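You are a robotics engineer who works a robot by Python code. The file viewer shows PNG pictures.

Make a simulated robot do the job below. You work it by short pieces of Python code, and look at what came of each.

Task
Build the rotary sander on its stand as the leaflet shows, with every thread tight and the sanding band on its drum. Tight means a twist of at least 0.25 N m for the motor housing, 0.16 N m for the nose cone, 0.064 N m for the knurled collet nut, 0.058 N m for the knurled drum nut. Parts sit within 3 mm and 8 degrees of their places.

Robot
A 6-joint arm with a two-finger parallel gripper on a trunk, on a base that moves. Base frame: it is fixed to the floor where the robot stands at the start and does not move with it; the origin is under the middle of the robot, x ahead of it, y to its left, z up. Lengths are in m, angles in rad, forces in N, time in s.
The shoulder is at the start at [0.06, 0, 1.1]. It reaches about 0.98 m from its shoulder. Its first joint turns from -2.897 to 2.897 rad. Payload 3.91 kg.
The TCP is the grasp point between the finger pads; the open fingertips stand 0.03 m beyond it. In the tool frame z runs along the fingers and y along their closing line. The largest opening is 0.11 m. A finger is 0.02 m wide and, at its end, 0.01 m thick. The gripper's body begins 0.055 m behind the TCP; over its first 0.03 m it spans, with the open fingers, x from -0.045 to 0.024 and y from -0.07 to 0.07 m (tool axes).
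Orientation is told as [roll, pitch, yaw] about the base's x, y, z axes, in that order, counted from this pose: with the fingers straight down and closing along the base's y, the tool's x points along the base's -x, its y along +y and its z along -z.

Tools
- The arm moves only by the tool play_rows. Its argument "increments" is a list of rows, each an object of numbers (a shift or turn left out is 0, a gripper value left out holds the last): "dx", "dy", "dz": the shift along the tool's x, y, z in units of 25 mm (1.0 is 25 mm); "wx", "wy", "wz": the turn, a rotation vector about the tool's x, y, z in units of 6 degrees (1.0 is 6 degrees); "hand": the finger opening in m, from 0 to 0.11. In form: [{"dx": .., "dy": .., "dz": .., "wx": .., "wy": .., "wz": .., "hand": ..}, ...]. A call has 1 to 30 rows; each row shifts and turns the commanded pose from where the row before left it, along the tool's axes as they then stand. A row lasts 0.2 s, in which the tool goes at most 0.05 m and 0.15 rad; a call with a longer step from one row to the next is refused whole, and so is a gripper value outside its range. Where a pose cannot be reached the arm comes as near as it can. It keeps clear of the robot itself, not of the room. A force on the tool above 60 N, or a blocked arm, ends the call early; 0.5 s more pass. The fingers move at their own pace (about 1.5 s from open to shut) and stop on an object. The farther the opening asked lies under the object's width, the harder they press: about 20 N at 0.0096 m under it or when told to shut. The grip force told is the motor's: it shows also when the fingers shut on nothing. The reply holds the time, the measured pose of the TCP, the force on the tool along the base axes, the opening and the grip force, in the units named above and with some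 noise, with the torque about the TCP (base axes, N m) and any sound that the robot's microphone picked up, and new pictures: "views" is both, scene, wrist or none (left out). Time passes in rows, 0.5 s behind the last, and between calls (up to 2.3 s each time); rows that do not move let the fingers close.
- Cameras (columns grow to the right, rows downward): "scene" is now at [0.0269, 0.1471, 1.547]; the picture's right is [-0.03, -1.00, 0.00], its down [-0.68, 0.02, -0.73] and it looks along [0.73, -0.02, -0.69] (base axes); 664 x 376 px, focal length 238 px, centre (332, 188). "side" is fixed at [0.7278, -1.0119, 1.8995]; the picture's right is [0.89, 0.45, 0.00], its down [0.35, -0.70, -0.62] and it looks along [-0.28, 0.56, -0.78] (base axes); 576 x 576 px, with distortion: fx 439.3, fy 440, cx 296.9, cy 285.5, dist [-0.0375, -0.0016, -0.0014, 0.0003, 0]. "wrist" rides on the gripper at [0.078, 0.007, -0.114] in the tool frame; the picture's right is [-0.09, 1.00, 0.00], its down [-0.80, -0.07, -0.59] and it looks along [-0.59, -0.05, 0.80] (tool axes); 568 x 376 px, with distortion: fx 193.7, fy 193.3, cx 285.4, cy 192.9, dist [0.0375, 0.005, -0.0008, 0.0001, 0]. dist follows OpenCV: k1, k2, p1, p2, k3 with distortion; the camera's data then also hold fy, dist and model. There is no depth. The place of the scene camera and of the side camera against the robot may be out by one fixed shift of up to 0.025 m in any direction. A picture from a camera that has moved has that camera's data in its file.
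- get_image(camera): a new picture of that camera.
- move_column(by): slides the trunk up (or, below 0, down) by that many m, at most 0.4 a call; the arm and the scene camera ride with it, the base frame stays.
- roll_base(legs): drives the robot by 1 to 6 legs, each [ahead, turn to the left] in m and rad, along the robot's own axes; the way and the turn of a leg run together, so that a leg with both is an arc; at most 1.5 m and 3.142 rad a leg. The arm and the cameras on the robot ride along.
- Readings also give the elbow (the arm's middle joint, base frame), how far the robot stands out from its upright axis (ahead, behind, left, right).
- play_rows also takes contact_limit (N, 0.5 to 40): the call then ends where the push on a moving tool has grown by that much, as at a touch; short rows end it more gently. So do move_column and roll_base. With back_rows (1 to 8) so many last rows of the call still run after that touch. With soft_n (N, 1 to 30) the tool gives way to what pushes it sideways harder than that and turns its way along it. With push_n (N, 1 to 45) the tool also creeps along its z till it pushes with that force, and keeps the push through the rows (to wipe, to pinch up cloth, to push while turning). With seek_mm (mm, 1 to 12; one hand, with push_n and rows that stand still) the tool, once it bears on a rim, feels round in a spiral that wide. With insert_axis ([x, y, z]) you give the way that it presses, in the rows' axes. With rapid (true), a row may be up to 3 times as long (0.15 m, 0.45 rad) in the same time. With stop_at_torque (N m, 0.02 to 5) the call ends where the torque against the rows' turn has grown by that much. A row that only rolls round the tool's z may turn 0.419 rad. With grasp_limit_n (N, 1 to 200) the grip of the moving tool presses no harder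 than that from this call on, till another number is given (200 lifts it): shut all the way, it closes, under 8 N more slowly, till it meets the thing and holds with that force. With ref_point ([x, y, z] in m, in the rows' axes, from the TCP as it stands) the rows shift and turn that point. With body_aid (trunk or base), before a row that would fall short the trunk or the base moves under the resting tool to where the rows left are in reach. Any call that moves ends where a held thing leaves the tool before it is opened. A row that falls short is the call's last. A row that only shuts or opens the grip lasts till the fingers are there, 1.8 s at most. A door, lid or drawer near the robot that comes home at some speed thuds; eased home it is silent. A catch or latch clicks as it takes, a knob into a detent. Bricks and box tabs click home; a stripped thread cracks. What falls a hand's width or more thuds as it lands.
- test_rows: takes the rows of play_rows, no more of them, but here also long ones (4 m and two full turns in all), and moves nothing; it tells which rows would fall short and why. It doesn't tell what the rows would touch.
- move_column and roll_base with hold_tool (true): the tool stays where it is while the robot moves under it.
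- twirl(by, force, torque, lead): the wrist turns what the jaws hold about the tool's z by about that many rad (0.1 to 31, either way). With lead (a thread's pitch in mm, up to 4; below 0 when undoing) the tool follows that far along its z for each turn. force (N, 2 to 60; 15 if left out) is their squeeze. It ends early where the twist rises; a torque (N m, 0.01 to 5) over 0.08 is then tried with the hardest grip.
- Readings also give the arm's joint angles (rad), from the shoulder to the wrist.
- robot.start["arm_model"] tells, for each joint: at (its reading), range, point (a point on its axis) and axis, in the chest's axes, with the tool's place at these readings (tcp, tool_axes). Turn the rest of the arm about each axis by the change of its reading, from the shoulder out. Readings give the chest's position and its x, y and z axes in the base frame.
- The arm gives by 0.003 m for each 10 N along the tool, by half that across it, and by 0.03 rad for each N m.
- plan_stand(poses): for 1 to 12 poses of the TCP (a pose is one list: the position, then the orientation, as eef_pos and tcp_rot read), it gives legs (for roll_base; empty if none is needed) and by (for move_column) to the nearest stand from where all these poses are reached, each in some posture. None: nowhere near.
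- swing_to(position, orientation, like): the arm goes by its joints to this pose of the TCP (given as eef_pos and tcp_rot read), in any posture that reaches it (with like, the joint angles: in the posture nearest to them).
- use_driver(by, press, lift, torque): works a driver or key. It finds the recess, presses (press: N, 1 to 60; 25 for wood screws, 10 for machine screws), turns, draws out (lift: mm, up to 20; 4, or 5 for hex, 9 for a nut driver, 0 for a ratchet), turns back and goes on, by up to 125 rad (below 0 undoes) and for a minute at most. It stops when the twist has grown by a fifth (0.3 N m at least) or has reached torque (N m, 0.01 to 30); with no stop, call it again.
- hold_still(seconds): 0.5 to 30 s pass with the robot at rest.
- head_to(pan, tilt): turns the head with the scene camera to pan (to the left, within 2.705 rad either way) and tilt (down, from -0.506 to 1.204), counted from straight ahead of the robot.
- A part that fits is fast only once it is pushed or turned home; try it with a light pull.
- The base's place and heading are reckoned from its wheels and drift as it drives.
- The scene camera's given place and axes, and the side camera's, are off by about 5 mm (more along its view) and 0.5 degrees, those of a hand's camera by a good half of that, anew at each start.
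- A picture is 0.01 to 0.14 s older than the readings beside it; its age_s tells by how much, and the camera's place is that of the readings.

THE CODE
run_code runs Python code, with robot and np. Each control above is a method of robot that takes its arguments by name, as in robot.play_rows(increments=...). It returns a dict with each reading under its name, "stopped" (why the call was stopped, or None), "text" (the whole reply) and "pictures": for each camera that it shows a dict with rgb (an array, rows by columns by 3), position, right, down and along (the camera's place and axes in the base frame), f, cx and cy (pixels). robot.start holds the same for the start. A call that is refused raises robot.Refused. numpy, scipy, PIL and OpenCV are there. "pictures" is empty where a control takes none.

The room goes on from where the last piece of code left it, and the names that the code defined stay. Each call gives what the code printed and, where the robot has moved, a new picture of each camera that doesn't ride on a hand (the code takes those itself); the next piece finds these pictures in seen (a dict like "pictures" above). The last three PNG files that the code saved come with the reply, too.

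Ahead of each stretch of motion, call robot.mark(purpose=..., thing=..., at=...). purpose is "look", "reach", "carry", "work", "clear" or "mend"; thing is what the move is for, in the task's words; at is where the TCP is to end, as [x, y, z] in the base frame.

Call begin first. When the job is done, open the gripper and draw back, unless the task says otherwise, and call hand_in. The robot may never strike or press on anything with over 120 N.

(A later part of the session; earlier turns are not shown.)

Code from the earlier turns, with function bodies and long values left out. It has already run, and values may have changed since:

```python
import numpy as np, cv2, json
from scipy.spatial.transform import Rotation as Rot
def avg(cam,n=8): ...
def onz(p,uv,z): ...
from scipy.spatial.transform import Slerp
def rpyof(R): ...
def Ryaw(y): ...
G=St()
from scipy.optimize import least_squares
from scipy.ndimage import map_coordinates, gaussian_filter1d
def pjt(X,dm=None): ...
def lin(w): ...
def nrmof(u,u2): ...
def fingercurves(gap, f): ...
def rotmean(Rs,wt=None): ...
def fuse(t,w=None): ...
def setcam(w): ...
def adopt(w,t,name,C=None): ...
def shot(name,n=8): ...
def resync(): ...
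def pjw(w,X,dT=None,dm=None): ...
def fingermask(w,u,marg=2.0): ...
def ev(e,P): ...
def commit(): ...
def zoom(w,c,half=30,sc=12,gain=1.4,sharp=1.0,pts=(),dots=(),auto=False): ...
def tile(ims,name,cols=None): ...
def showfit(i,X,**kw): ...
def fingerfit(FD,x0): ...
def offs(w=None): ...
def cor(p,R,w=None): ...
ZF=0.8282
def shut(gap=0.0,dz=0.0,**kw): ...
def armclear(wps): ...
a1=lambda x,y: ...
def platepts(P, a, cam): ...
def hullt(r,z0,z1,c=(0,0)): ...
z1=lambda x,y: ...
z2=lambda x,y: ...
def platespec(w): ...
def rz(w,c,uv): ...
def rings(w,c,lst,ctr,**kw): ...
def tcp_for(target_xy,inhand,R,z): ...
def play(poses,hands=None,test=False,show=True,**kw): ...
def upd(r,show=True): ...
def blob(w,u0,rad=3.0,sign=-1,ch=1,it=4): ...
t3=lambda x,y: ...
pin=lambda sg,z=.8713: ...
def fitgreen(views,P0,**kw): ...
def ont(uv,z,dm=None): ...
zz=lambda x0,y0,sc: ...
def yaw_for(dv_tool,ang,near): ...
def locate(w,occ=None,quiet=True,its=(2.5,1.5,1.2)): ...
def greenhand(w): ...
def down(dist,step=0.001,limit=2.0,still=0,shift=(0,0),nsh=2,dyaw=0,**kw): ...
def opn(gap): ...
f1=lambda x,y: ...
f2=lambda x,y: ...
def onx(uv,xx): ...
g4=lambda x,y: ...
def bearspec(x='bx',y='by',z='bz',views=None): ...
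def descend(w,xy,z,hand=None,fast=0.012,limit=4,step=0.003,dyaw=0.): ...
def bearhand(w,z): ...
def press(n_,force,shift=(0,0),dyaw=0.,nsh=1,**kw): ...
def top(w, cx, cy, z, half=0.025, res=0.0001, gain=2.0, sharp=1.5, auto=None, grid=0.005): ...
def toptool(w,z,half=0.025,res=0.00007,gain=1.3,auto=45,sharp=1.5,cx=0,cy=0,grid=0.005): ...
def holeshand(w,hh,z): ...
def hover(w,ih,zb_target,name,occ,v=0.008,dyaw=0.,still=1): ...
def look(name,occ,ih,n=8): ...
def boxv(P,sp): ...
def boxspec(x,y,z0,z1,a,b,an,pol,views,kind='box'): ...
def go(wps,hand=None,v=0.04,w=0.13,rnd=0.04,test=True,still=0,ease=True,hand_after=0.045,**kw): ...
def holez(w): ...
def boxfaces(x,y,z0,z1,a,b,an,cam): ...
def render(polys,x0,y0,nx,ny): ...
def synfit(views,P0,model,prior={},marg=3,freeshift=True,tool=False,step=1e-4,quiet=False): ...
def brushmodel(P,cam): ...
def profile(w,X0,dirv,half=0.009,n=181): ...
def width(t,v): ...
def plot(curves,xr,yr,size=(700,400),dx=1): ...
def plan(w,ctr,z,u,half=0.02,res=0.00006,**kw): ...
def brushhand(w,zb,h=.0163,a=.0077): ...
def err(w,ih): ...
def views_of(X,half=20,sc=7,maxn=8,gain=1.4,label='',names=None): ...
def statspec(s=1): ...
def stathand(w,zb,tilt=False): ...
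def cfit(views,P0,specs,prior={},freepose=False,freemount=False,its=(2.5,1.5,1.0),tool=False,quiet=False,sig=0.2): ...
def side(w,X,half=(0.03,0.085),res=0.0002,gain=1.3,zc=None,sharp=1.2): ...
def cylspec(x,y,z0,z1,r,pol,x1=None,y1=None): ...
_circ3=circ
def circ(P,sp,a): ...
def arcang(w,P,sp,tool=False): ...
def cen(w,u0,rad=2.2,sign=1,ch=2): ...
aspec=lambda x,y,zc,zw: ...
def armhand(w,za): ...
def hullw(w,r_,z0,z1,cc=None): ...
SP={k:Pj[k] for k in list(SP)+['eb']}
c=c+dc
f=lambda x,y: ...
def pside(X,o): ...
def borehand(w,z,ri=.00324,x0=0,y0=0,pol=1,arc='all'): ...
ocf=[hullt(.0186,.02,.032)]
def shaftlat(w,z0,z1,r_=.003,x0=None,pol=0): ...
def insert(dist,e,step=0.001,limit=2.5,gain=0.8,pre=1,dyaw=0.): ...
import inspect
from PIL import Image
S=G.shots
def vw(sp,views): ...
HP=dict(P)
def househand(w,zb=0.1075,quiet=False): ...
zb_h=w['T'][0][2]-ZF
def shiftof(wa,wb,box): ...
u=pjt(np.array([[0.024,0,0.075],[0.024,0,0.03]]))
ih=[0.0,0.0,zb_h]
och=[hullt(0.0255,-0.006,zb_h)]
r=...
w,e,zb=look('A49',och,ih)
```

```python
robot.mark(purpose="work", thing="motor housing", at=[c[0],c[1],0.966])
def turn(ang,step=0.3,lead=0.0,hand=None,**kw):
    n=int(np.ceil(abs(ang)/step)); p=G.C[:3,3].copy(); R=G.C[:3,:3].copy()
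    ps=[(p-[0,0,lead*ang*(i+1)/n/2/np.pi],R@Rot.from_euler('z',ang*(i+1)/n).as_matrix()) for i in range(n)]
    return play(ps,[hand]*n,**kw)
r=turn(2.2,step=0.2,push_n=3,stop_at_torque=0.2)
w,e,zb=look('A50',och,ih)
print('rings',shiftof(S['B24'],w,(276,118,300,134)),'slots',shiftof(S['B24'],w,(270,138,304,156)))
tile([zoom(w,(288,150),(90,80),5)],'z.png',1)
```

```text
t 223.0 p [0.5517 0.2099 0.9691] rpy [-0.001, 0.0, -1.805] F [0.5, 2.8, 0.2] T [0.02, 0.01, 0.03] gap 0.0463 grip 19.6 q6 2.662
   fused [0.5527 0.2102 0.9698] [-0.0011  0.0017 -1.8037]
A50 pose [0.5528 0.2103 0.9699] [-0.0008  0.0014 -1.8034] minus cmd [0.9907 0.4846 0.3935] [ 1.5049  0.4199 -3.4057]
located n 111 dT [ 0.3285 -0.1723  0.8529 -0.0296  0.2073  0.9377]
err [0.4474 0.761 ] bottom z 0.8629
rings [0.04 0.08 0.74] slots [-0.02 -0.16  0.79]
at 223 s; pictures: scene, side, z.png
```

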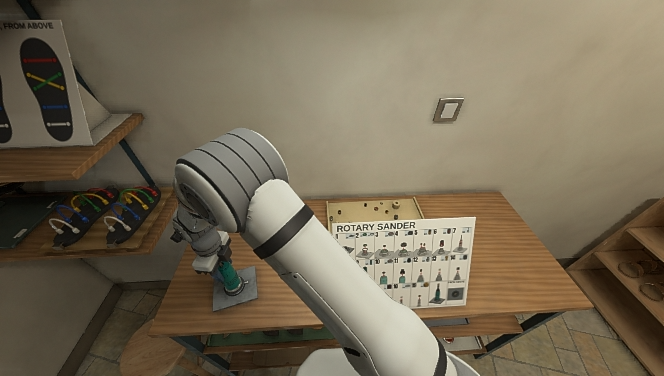

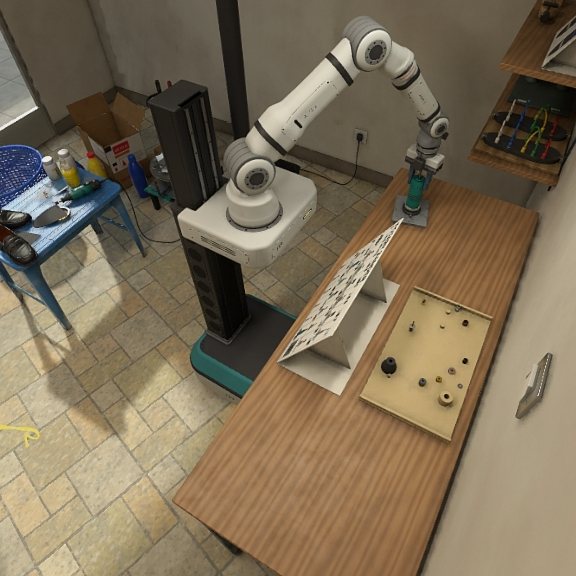

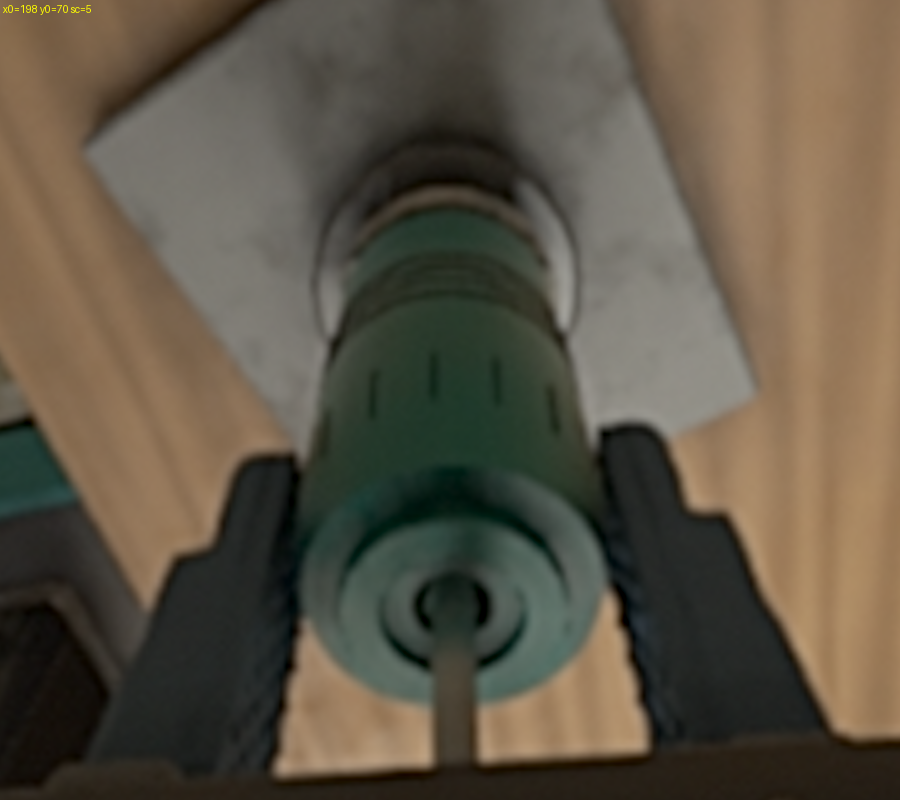

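```python
r=upd(robot.twirl(by=19,force=15,torque=0.4,lead=2.0))
print(r['text'])
resync()
w=shot('A51'); locate(w,och)
tile([zoom(w,(288,150),(90,80),5)],'z.png',1)
```

```text
t 283.5 p [0.5524 0.2086 0.9673] rpy [-0.005, -0.003, -1.814] F [-0.17, 0.19, -0.15] T [-0.01, 0.0, 0.0] gap 0.071 grip 0.0 q6 2.672
   >> fingers rolled: 15.708 | strokes: 6
time: 283.5
eef_pos: [0.5524, 0.2086, 0.9673]
tcp_rot: [-0.005, -0.003, -1.814]
wrist_force: [0.1, 0.3, 0.4]
mean force: [-0.17, 0.19, -0.15]
ft_torque: [-0.01, 0.0, 0.0]
finger_gap: 0.071
grip_force: 0.0
joint angles: [-0.934, 0.792, 0.0, 1.677, 0.003, 0.677, 2.672]
elbow: [0.3845, 0.0117, 1.4388]
trunk travel left (down, up): [-0.61, 0.0]
robot x, y, heading: [0.1195, -0.2194, -0.075]
stands out: [0.459, 0.26, 0.561, 0.263]
chest position: [0.1198, -0.2195, 1.1853]
chest axes: [[0.9973, -0.0741, -0.0001], [0.0741, 0.9973, -0.0001], [0.0001, 0.0001, 1.0]]
head pan, tilt: [-0.028, 0.754]
fingers rolled: 15.708
strokes: 6
A51 pose [0.5523 0.2088 0.9681] [-0.0045 -0.0027 -1.8146] minus cmd [-0.2958  0.1605  0.0918] [-0.2502 -0.2007 -0.2337]
located n 75 dT [-0.564  -0.6935 -0.0347 -0.392   0.7625  1.5902]
at 284 s; pictures: scene, side, z.png
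```

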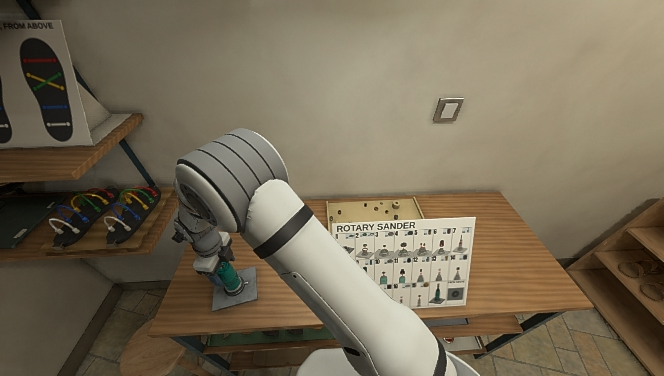

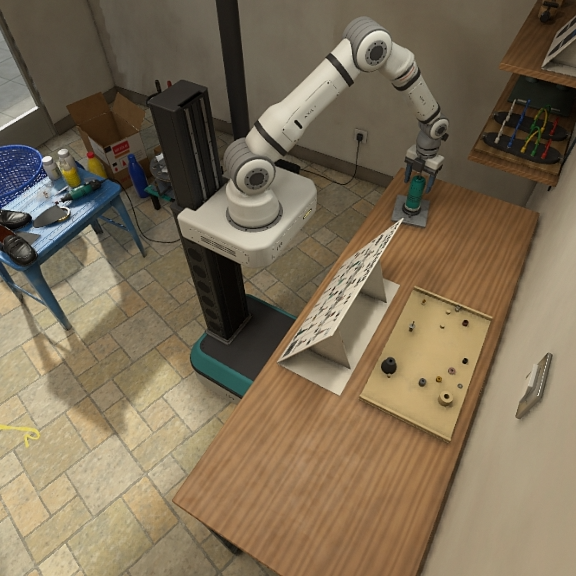

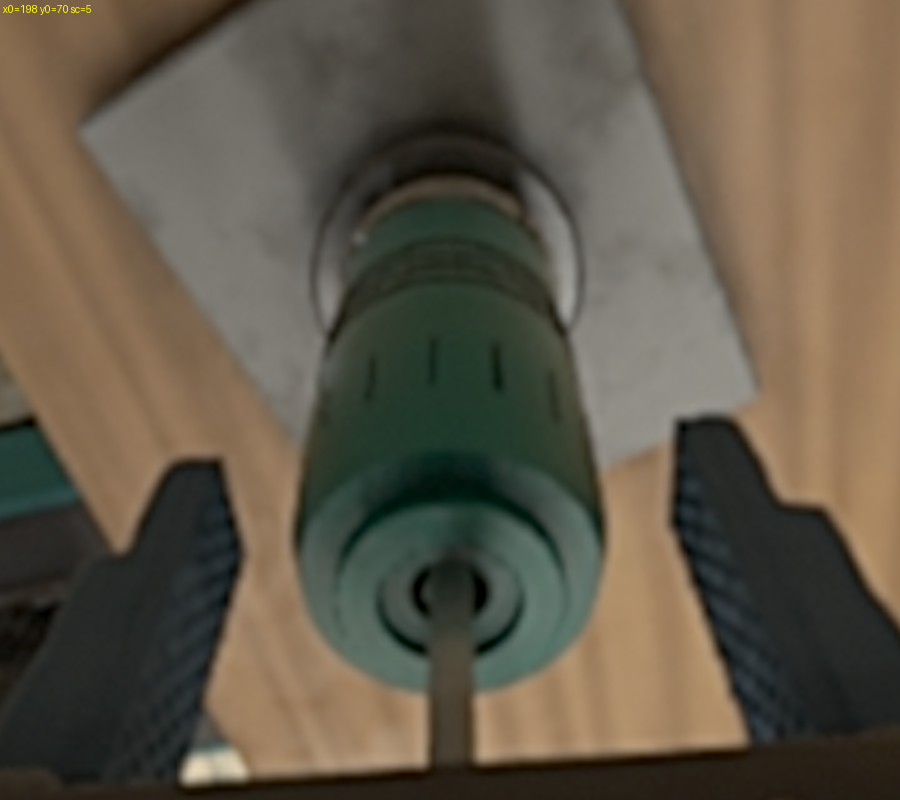

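```python
print(r['stopped'], r.keys())
def househ(w):
    # height of the housing from its top circles, with the axis taken as c
    P0=dict(x=c[0],y=c[1],zb=0.972,rb=HP['rb'],rs=HP['rs'],dz=HP['zs']-HP['zb'])
    Q=cfit([w],P0,[('x','y','zb','rb','near',[0,1,1]),('x','y','zb+dz','rs','far',[1,-0.3,-0.3])],prior=dict(x=0.0002,y=0.0002,rb=0.0002,rs=0,dz=0),its=(3,2,1.5))
    print('bottom',Q['zb']-(HP['zb']-ZF)); return Q
ims=[]
for k in ['A49','A50','A51']:
    print(k,S[k]['T'][0]); Q=househ(S[k]); ims.append(showfit(0,[c[0],c[1],.965],half=40,sc=7))
tile(ims,'z.png',3)
tile([side(S[k],[c[0],c[1],0.90],half=(0.04,0.09),res=0.00025) for k in ['A49','A50','A51']],'a.png',3)
```

```text
None dict_keys(['stopped', 'text', 'time', 'eef_pos', 'tcp_rot', 'wrist_force', 'mean force', 'ft_torque', 'finger_gap', 'grip_force', 'joint angles', 'elbow', 'trunk travel left (down, up)', 'robot x, y, heading', 'stands out', 'chest position', 'chest axes', 'head pan, tilt', 'fingers rolled', 'strokes', 'pictures'])
A49 [0.5522 0.2094 0.9706]
fit n 59 mad px 0.13 x=552.62(0.18) y=209.68(0.09) zb=972.89(0.21) rb=5.73(0.12)
bottom 0.8618334760005352
A50 [0.5532 0.2101 0.9707]
fit n 66 mad px 0.089 x=552.99(0.08) y=209.44(0.18) zb=972.80(0.21) rb=5.91(0.09)
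bottom 0.8617492463031309
A51 [0.5517 0.2081 0.968 ]
fit n 65 mad px 0.106 x=552.01(0.08) y=209.68(0.18) zb=969.77(0.21) rb=5.78(0.08)
bottom 0.8587131512426422
at 284 s; pictures: z.png, a.png
```

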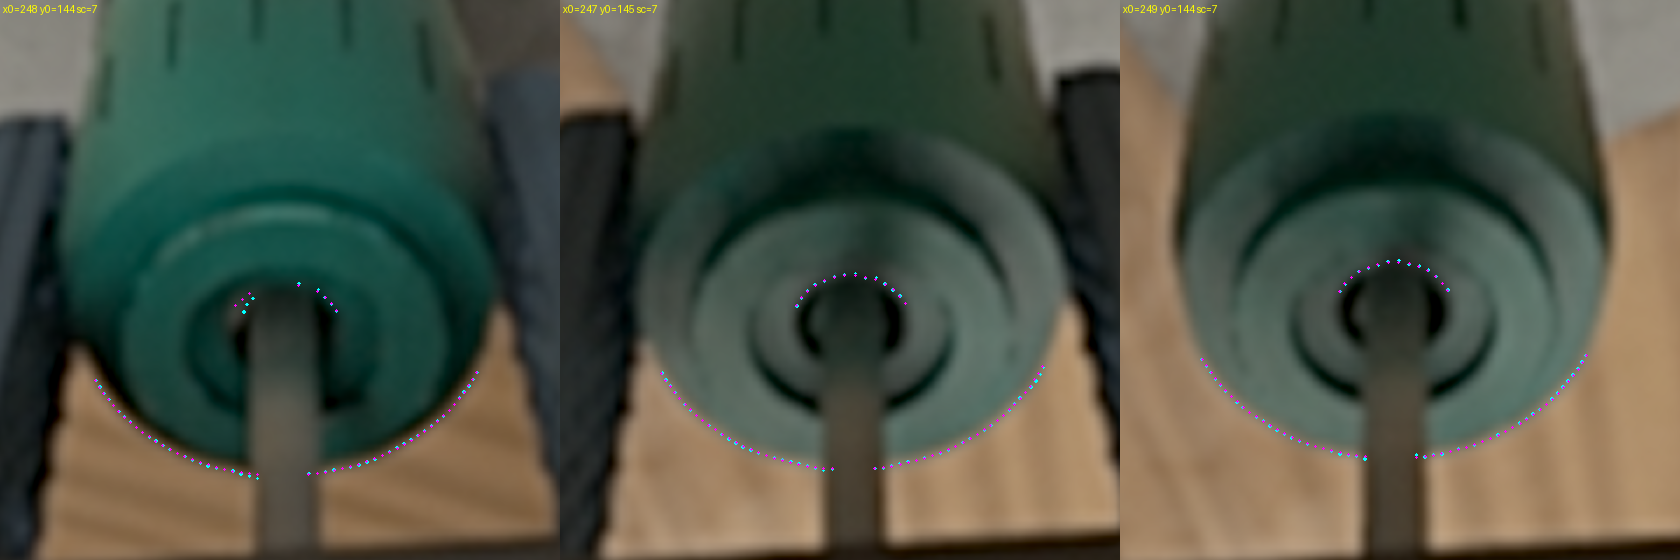

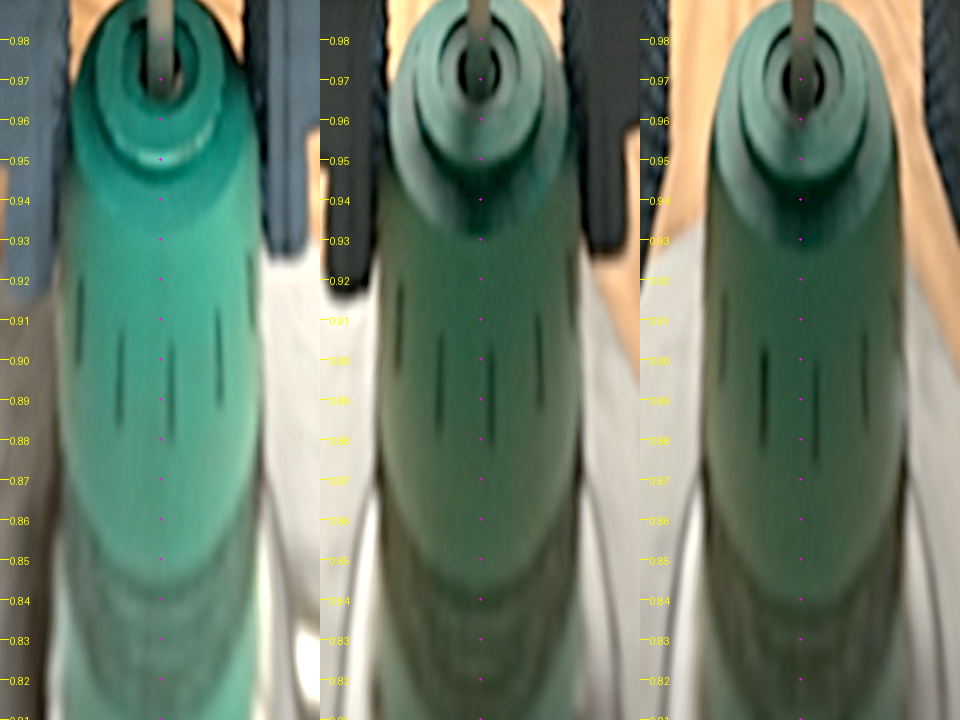

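```python
r=upd(robot.twirl(by=15,force=15,torque=0.4,lead=1.25))
print(r['stopped'])
resync()
w=shot('A52'); locate(w,och); Q=househ(w)
tile([zoom(w,(288,150),(90,80),5)],'z.png',1)
```

```text
t 346.2 p [0.5366 0.218  0.9703] rpy [-0.013, 0.016, 0.425] F [-0.71, -0.08, 0.56] T [-0.01, -0.03, -0.01] gap 0.0 grip 15.9 q6 0.473
   >> fingers rolled: 8.098 | strokes: 6 | stopped: the grip shut on nothing
the grip shut on nothing
A52 pose [0.537  0.2182 0.9703] [-0.0124  0.0167  0.4246] minus cmd [-0.319   0.0844 -0.0645] [ 0.1247  0.1624 -0.4599]
located n 9 dT [ 0.5958 -0.0203  0.3065 -0.1209 -0.7414  0.1749]
fit n 4 mad px 0.576 x=552.64(0.20) y=209.48(0.20) zb=975.60(0.57) rb=5.82(0.20)
bottom 0.8645426520147528
at 346 s; pictures: scene, side, z.png
```

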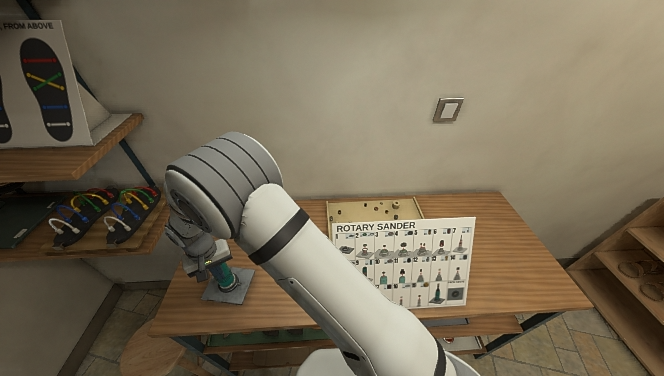

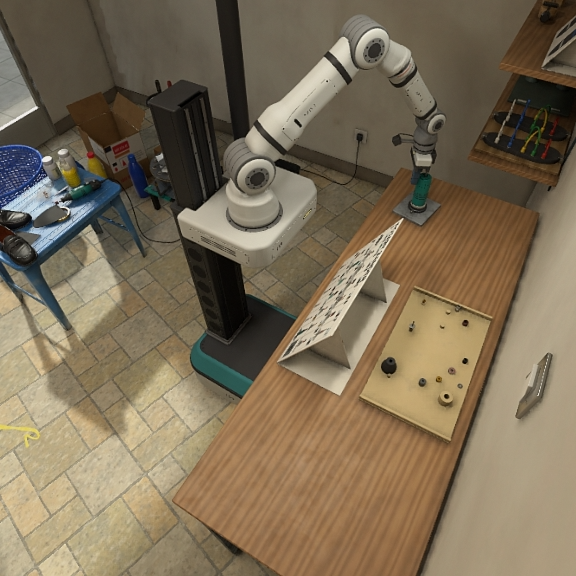

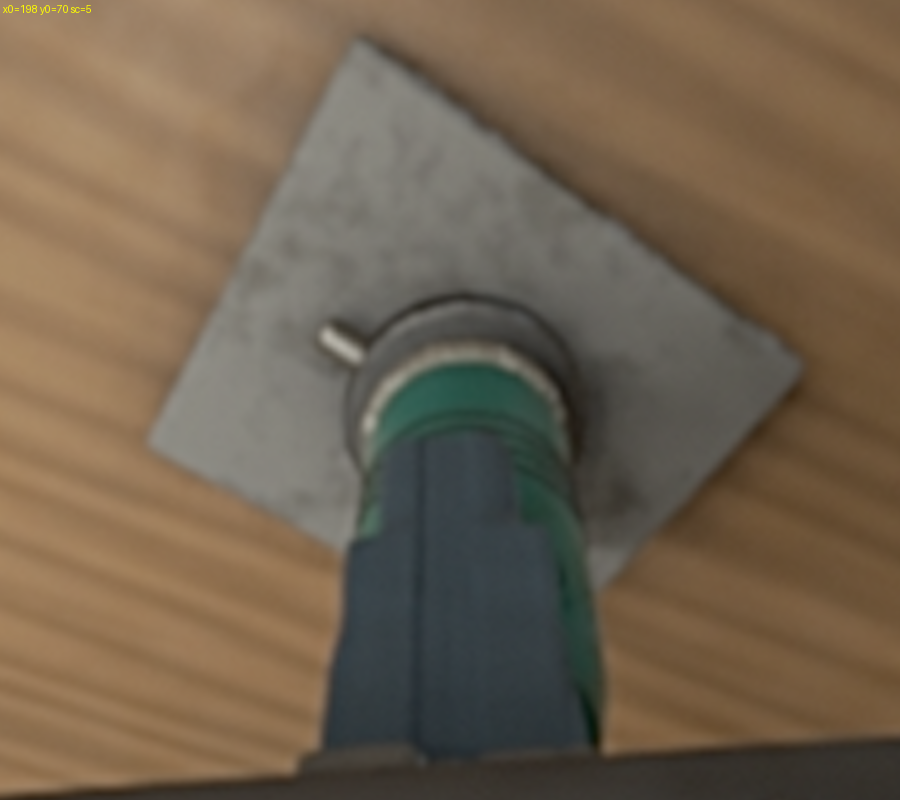

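```python
print(SP)
Image.fromarray(np.clip(w['rgb'],0,255).astype(np.uint8)).resize((1136,752),Image.LANCZOS).save('a.png')
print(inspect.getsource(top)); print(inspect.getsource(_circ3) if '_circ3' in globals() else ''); 
sd=avg('side',6); sc_=avg('scene',6)
tile([zoom(sd,(418,190),45,8),zoom(sc_,(222,272),45,8)],'z.png',2)
```

```text
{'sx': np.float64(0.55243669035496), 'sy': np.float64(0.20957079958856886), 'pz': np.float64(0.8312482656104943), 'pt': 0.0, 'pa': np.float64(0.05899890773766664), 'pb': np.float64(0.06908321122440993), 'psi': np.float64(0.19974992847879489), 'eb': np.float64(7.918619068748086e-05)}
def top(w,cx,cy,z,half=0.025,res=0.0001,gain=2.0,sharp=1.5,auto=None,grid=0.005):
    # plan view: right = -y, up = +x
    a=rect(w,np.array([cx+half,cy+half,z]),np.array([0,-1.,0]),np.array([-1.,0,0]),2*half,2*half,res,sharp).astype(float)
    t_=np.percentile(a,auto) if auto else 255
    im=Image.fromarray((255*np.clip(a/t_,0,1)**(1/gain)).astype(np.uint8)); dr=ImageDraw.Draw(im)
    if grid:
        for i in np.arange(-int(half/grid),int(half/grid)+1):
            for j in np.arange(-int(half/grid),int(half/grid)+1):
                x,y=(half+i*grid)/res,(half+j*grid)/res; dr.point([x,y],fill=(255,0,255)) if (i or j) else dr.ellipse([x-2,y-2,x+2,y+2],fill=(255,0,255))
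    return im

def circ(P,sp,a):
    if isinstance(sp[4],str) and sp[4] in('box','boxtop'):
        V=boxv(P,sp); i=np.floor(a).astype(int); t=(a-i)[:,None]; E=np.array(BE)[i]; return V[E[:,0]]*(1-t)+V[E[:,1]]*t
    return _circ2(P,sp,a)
at 346 s; pictures: a.png, z.png
```

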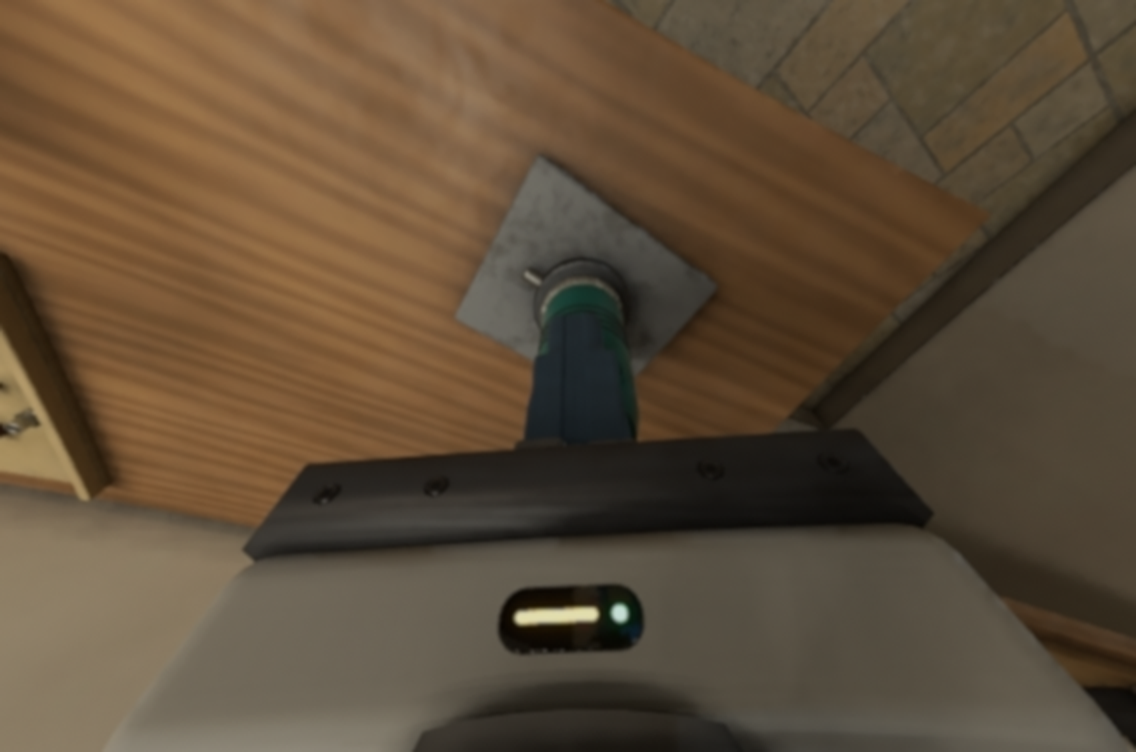

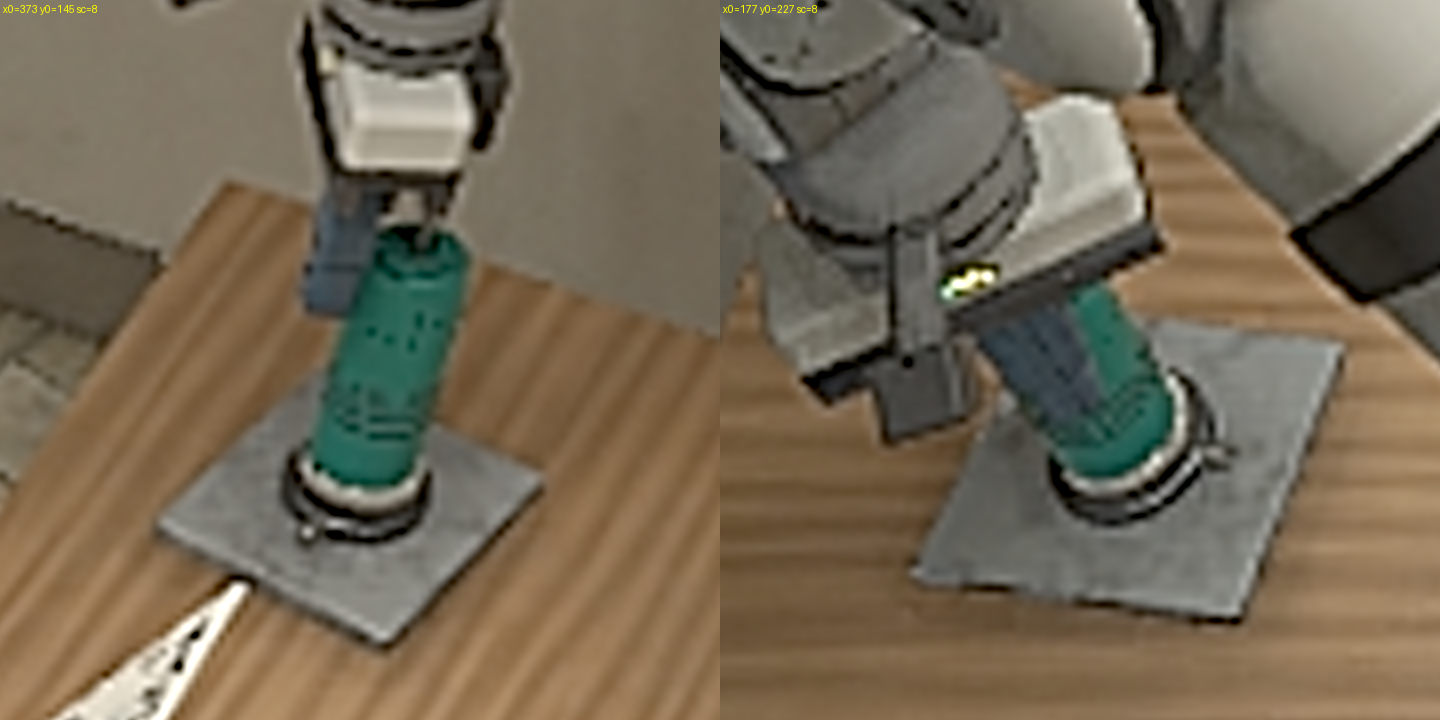

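```python
SP0=dict(SP); c0=c.copy()
w=adopt(avg('wrist',8),G.r['text'],'A52',G.C.copy())
cs=[onz(w,(np.array(u)+.5)/2-.5,SP['pz']) for u in [(541,156),(458,317),(717,287)]]
print(cs, np.linalg.norm(cs[0]-cs[1]), np.linalg.norm(cs[0]-cs[2]))
mid=(cs[1]+cs[2])/2; d_=cs[1]-cs[0]; psi=np.arctan2(d_[1],d_[0]); print(mid,psi)
def refit(w,occ,init=None,its=(4,2.5,1.5,1.2)):
    w['occ']=occ; P0=dict(SP); P0.update(init or {})
    pr={k:0 for k in SP}; pr.update(sx=.01,sy=.01,psi=.1)
    P=cfit([w],P0,[platespec(w)],prior=pr,its=its); return P
P=refit(w,[hullw(w,0.031,0.84,0.98,mid[:2])],dict(sx=mid[0],sy=mid[1],psi=psi))
print('moved',(np.array([P['sx'],P['sy']])-c0)*1e3,'turned deg',np.degrees(P['psi']-SP0['psi']))
print('in tool',w['T'][1].T@(np.array([P['sx'],P['sy'],0.95])-w['T'][0]))
tile([showfit(0,[P['sx'],P['sy'],.84],half=(80,80),sc=6)],'z.png',1)
```

```text
[array([0.4932, 0.1814, 0.8312]), array([0.6061, 0.1534, 0.8312]), array([0.5265, 0.3135, 0.8312])] 0.11637228824747417 0.13627816031126153
[0.5663 0.2335 0.8312] -0.24282804794909882
fit n 115 mad px 0.129 sx=566.70(0.07) sy=232.25(0.06) psi=-245.38(1.43)
moved [14.0593 22.7468] turned deg -25.504031292044935
in tool [-0.0332  0.0008  0.0197]
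at 346 s; pictures: z.png
```

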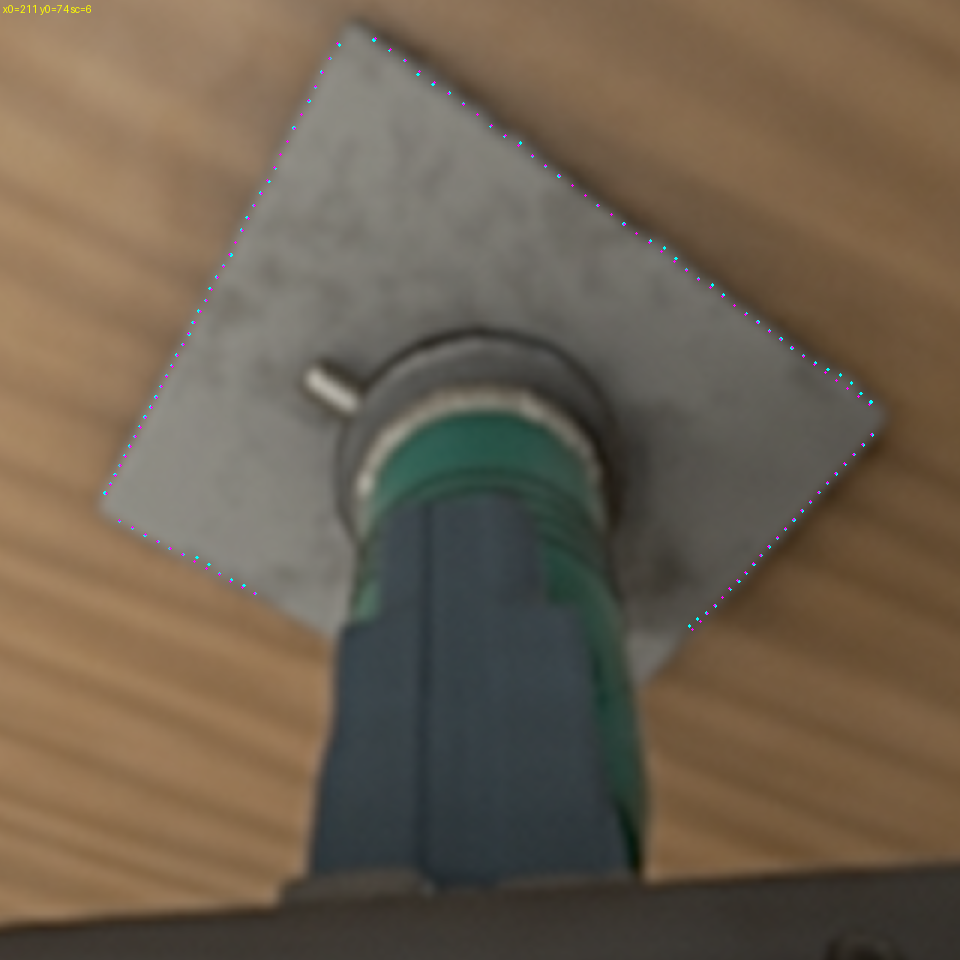

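```python
dc=c0-np.array([SP0['sx'],SP0['sy']])
def setstand(P):
    global c
    SP.update({k:P[k] for k in('sx','sy','psi')}); c=np.array([P['sx'],P['sy']])+dc; print('stand',c,SP['psi'],'from start',(c-c0)*1e3,np.degrees(SP['psi']-SP0['psi']))
setstand(P)
robot.mark(purpose="mend", thing="motor housing", at=[c[0],c[1],0.967])
opn(0.068)
R=Ryaw(0.425); p=G.C[:3,3].copy(); tgt=np.r_[c,0.9675]; sl=Slerp([0,1],Rot.from_matrix([G.C[:3,:3],R]))
ps=[(p+(tgt-p)*t,sl(t).as_matrix()) for t in np.linspace(0,1,8)[1:]]
r=play(ps,contact_limit=4)
w=shot('A53'); P=refit(w,[hullw(w,0.031,0.84,0.98)]); Q=househ(w)
tile([zoom(w,(288,150),(90,80),5)],'z.png',1)
```

```text
stand [0.5669 0.2322] -0.2453793900990527 from start [14.2593 22.6768] -25.504031292044935
t 347.6 p [0.537  0.2182 0.9704] rpy [-0.013, 0.016, 0.425] F [-0.02, -0.33, 0.05] T [0.03, 0.03, -0.01] gap 0.0675 grip 0.0 q6 0.473
   fused [0.5377 0.2184 0.9707] [-0.0126  0.0167  0.425 ]
t 349.4 p [0.5673 0.2319 0.9674] rpy [-0.003, 0.005, 0.424] F [0.3, -0.8, 0.1] T [0.0, -0.01, 0.03] gap 0.0675 grip 0.0 q6 0.445
   fused [0.5673 0.2319 0.967 ] [-0.003   0.0058  0.4241]
A53 pose [0.5672 0.2321 0.9669] [-0.0029  0.0056  0.4242] minus cmd [ 0.2809 -0.1005 -0.5588] [-4.9209  3.9344 -0.818 ]
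fit n 110 mad px 0.235 sx=566.45(0.06) sy=232.25(0.06) psi=-244.74(1.26)
fit n 59 mad px 0.1 x=566.85(0.18) y=232.29(0.09) zb=968.90(0.21) rb=5.74(0.11)
bottom 0.857847698181058
at 349 s; pictures: scene, side, z.png
```

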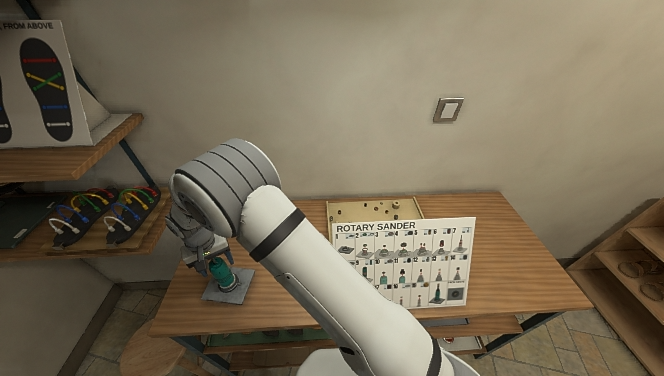

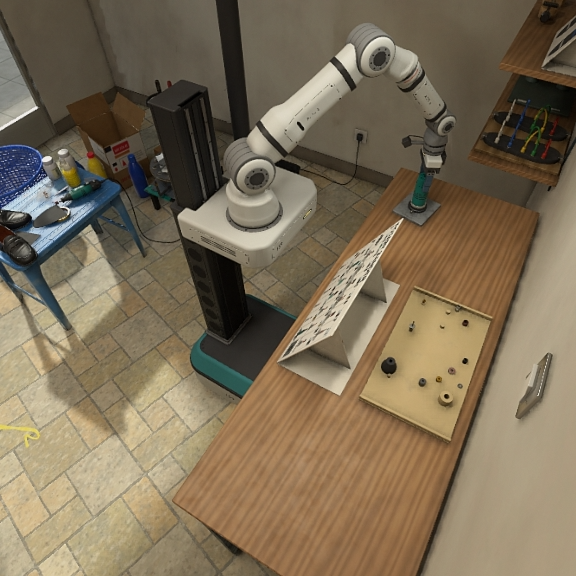

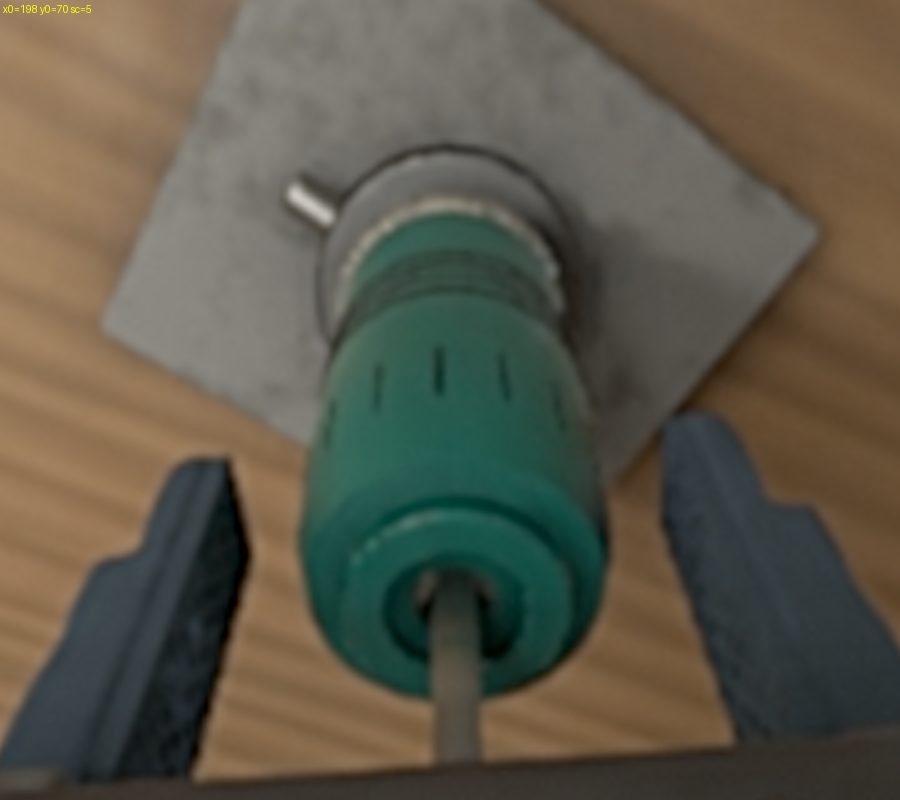

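```python
setstand(P)
robot.mark(purpose="work", thing="motor housing", at=[c[0],c[1],0.967])
r=shut()
w0=shot('A54',4)
r=turn(0.10,step=0.005,stop_at_torque=0.28)
w=shot('A55',4); P=refit(w,och)
print('slots',shiftof(w0,w,(270,138,304,156)))
```

```text
stand [0.5666 0.2322] -0.24473681101617906 from start [14.009  22.6792] -25.46721422259289
t 350.6 p [0.5671 0.2322 0.9679] rpy [-0.003, 0.005, 0.426] F [-0.33, 0.07, 0.5] T [0.04, 0.09, 0.08] gap 0.0463 grip 20.0 q6 0.443
   fused [0.5671 0.2322 0.9675] [-0.0023  0.006   0.4253]
A54 pose [0.567  0.2324 0.9674] [-0.0021  0.0059  0.4251] minus cmd [ 0.0797  0.1881 -0.1132] [-4.3855  4.4863  0.1164]
t 354.9 p [0.5673 0.2322 0.9679] rpy [-0.002, 0.0, 0.328] F [0.7, -0.8, 1.1] T [-0.01, 0.04, 0.2] gap 0.046 grip 19.3 q6 0.541
   fused [0.5676 0.2324 0.9677] [-0.0011  0.0004  0.3281]
A55 pose [0.5673 0.2324 0.9678] [-0.0006  0.0007  0.3278] minus cmd [0.3719 0.2684 0.3184] [-0.8128  0.4881  2.8084]
fit n 115 mad px 0.284 sx=566.72(0.06) sy=232.30(0.07) psi=-245.83(1.26)
slots [ 0.1   0.61 -0.32]
at 355 s; pictures: scene, side
```

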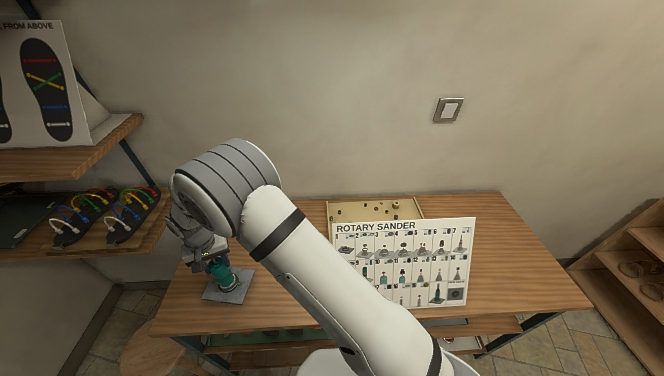

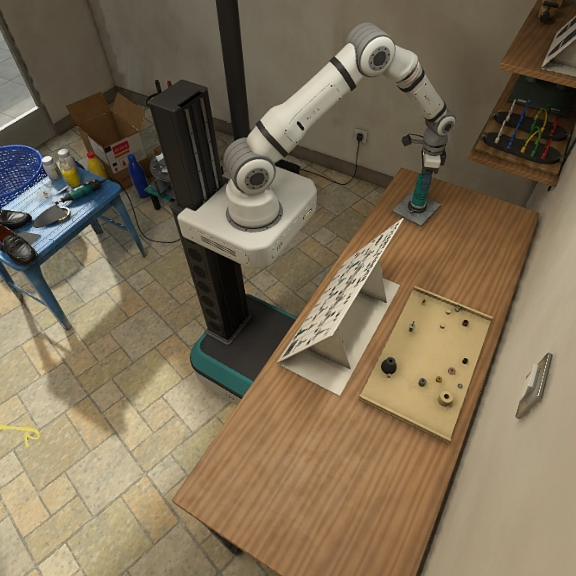

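```python
def unwrap(w,r_,z0,z1,a0,a1,cc=None,res=0.0002,sharp=1.0):
    cc=c if cc is None else cc
    an=np.arange(a0,a1,res/r_); zs=np.arange(z1,z0,-res); A,Z=np.meshgrid(an,zs)
    u=pjw(w,np.c_[cc[0]+r_*np.cos(A.ravel()),cc[1]+r_*np.sin(A.ravel()),Z.ravel()]).reshape(A.shape+(2,)).astype(np.float32)
    src=w['rgbf'].astype(np.float32); src=src+sharp*(src-cv2.GaussianBlur(src,(0,0),1.2))
    return an,cv2.remap(src,u[...,0],u[...,1],cv2.INTER_CUBIC)
from scipy.signal import find_peaks
def slots(w,cc=None):
    cc=c if cc is None else cc
    az=np.arctan2(w['position'][1]-cc[1],w['position'][0]-cc[0])%(2*np.pi)
    an,a=unwrap(w,0.0243,0.929,0.941,az-0.9,az+0.9,cc); v=np.log(a[...,1].mean(0)); v=gaussian_filter1d(v,15)-gaussian_filter1d(v,1.5)
    k,_=find_peaks(v,height=0.02,distance=25); return np.round(an[k],3),np.round(v[k],2)
for k in ['A53','A54','A55']: print(k,round(rpyof(S[k]['T'][1])[2],3),slots(S[k]))
tile([zoom(S[k],(288,160),(55,60),5) for k in ['A53','A54','A55']],'z.png',3)
```

```text
A53 0.424 (array([2.77 , 3.174, 3.569, 3.955, 4.359]), array([0.05, 0.07, 0.1 , 0.07, 0.02], dtype=float32))
A54 0.425 (array([2.768, 3.171, 3.558, 3.961]), array([0.05, 0.05, 0.1 , 0.05], dtype=float32))
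A55 0.328 (array([2.755, 3.158, 3.562, 3.965]), array([0.05, 0.06, 0.07, 0.04], dtype=float32))
at 355 s; pictures: z.png
```

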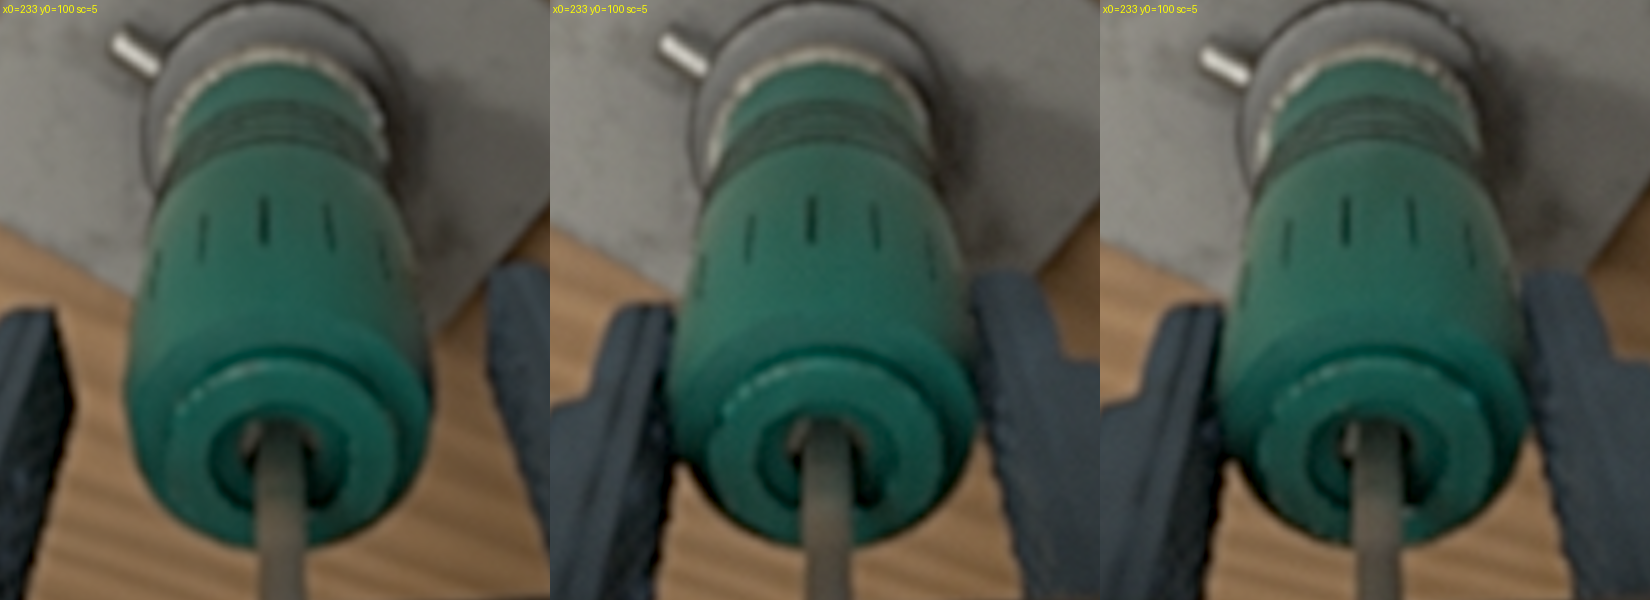

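```python
for i in range(3): r=upd(robot.hold_still(seconds=0.5))
print(robot.start['text'][:1500])
```

```text
t 355.4 p [0.5673 0.2322 0.9679] rpy [-0.001, 0.001, 0.325] F [0.64, -0.62, 0.44] T [-0.06, -0.04, 0.11] gap 0.046 grip 19.4 q6 0.543
t 355.9 p [0.5673 0.2322 0.9679] rpy [-0.001, 0.001, 0.323] F [0.46, 0.01, 1.22] T [-0.12, -0.1, 0.04] gap 0.046 grip 19.4 q6 0.545
t 356.4 p [0.5673 0.2322 0.9679] rpy [-0.003, 0.001, 0.322] F [0.68, -0.2, 0.83] T [-0.11, -0.16, 0.01] gap 0.046 grip 19.2 q6 0.546
time: 0.0
eef_pos: [0.2814, -0.3798, 1.089]
tcp_rot: [0.001, -0.002, 0.0]
wrist_force: [0.0, 0.2, 0.4]
ft_torque: [-0.01, -0.01, 0.02]
finger_gap: 0.1101
grip_force: 0.1
joint angles: [1.045, 0.208, 0.0, 2.002, 0.0, 0.932, -1.045]
elbow: [0.1208, -0.1045, 1.4834]
trunk travel left (down, up): [-0.525, 0.085]
robot x, y, heading: [0.0014, -0.0051, 0.001]
stands out: [0.336, 0.26, 0.263, 0.45]
chest position: [-0.001, 0.0003, 1.1]
chest axes: [[1.0, 0.0, 0.0], [0.0, 1.0, 0.0], [0.0, 0.0, 1.0]]
head pan, tilt: [-0.028, 0.754]
at 356 s; pictures: scene, side
```

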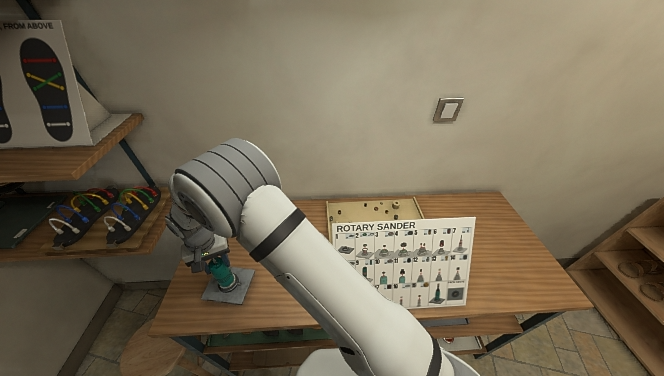

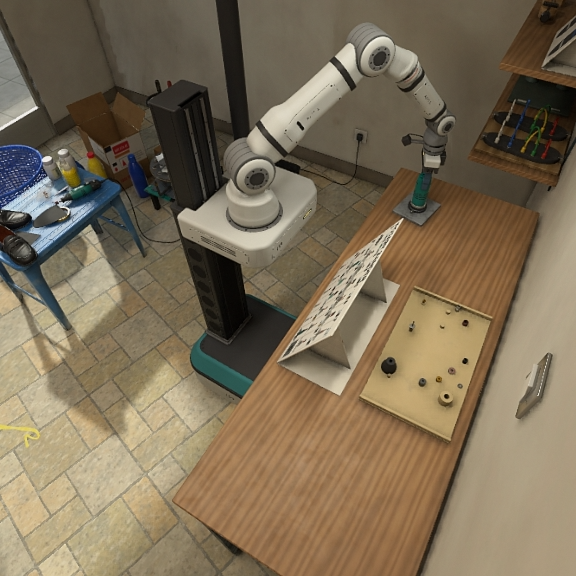

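```python
r=turn(0.16,step=0.02,stop_at_torque=0.33)
w=shot('A56',4); P=refit(w,och); print(slots(w))
```

```text
t 359.7 p [0.5671 0.2321 0.9679] rpy [0.0, -0.001, 0.207] F [-0.3, -1.1, 0.1] T [-0.2, -0.04, -0.07] gap 0.0455 grip 18.3 q6 0.661
   >> stopped in row 7: the torque grew by the amount asked; the commanded pose is now the measured one
   fused [0.5675 0.2324 0.9681] [ 0.0007 -0.0015  0.2077]
A56 pose [0.5674 0.2325 0.9679] [ 0.001  -0.0013  0.2079] minus cmd [ 0.6162  0.2703 -0.0115] [ 1.2424 -1.1127  0.184 ]
fit n 114 mad px 0.336 sx=566.97(0.06) sy=232.59(0.07) psi=-242.88(1.31)
(array([2.743, 3.138, 3.542, 3.937]), array([0.06, 0.05, 0.04, 0.03], dtype=float32))
at 360 s; pictures: scene, side
```

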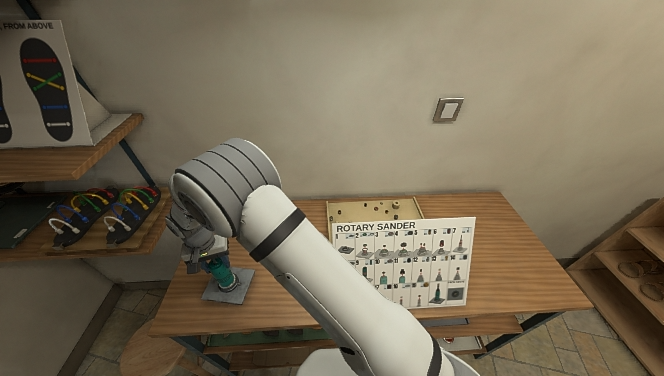

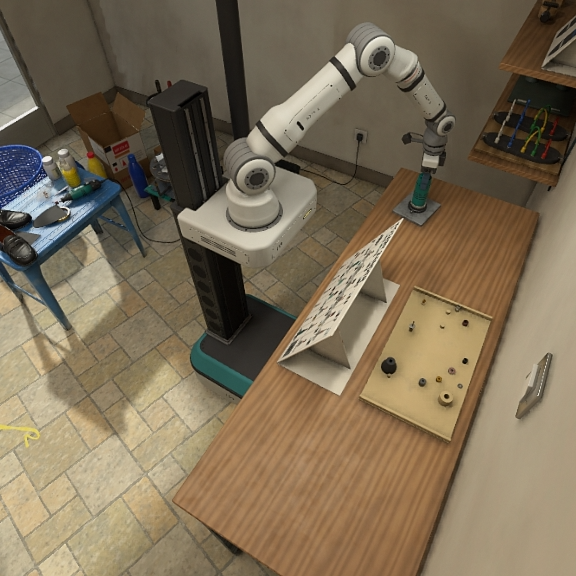

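```python
robot.mark(purpose="clear", thing="motor housing", at=[c[0],c[1],1.06])
opn(0.056)
w=shot('A57'); P=refit(w,[hullw(w,0.031,0.84,0.98)]); Q=househ(w); print(slots(w))
tile([zoom(w,(288,185),(40,45),9)],'z.png',1)
```

```text
t 360.4 p [0.5672 0.2321 0.9676] rpy [0.0, -0.001, 0.207] F [-0.14, 0.17, -0.04] T [-0.01, -0.02, -0.01] gap 0.0555 grip 0.0 q6 0.661
   fused [0.5676 0.2324 0.9679] [ 0.0007 -0.0014  0.2077]
A57 pose [0.5675 0.2325 0.9677] [ 0.001  -0.0013  0.2079] minus cmd [ 0.7121  0.2562 -0.1715] [ 1.1981 -1.0515  0.1664]
fit n 112 mad px 0.34 sx=566.96(0.06) sy=232.56(0.07) psi=-242.87(1.30)
fit n 61 mad px 0.098 x=566.70(0.19) y=232.38(0.06) zb=970.08(0.21) rb=5.73(0.09)
bottom 0.8590234985817299
(array([2.752, 3.147, 3.542, 3.945]), array([0.04, 0.04, 0.04, 0.03], dtype=float32))
at 360 s; pictures: scene, side, z.png
```

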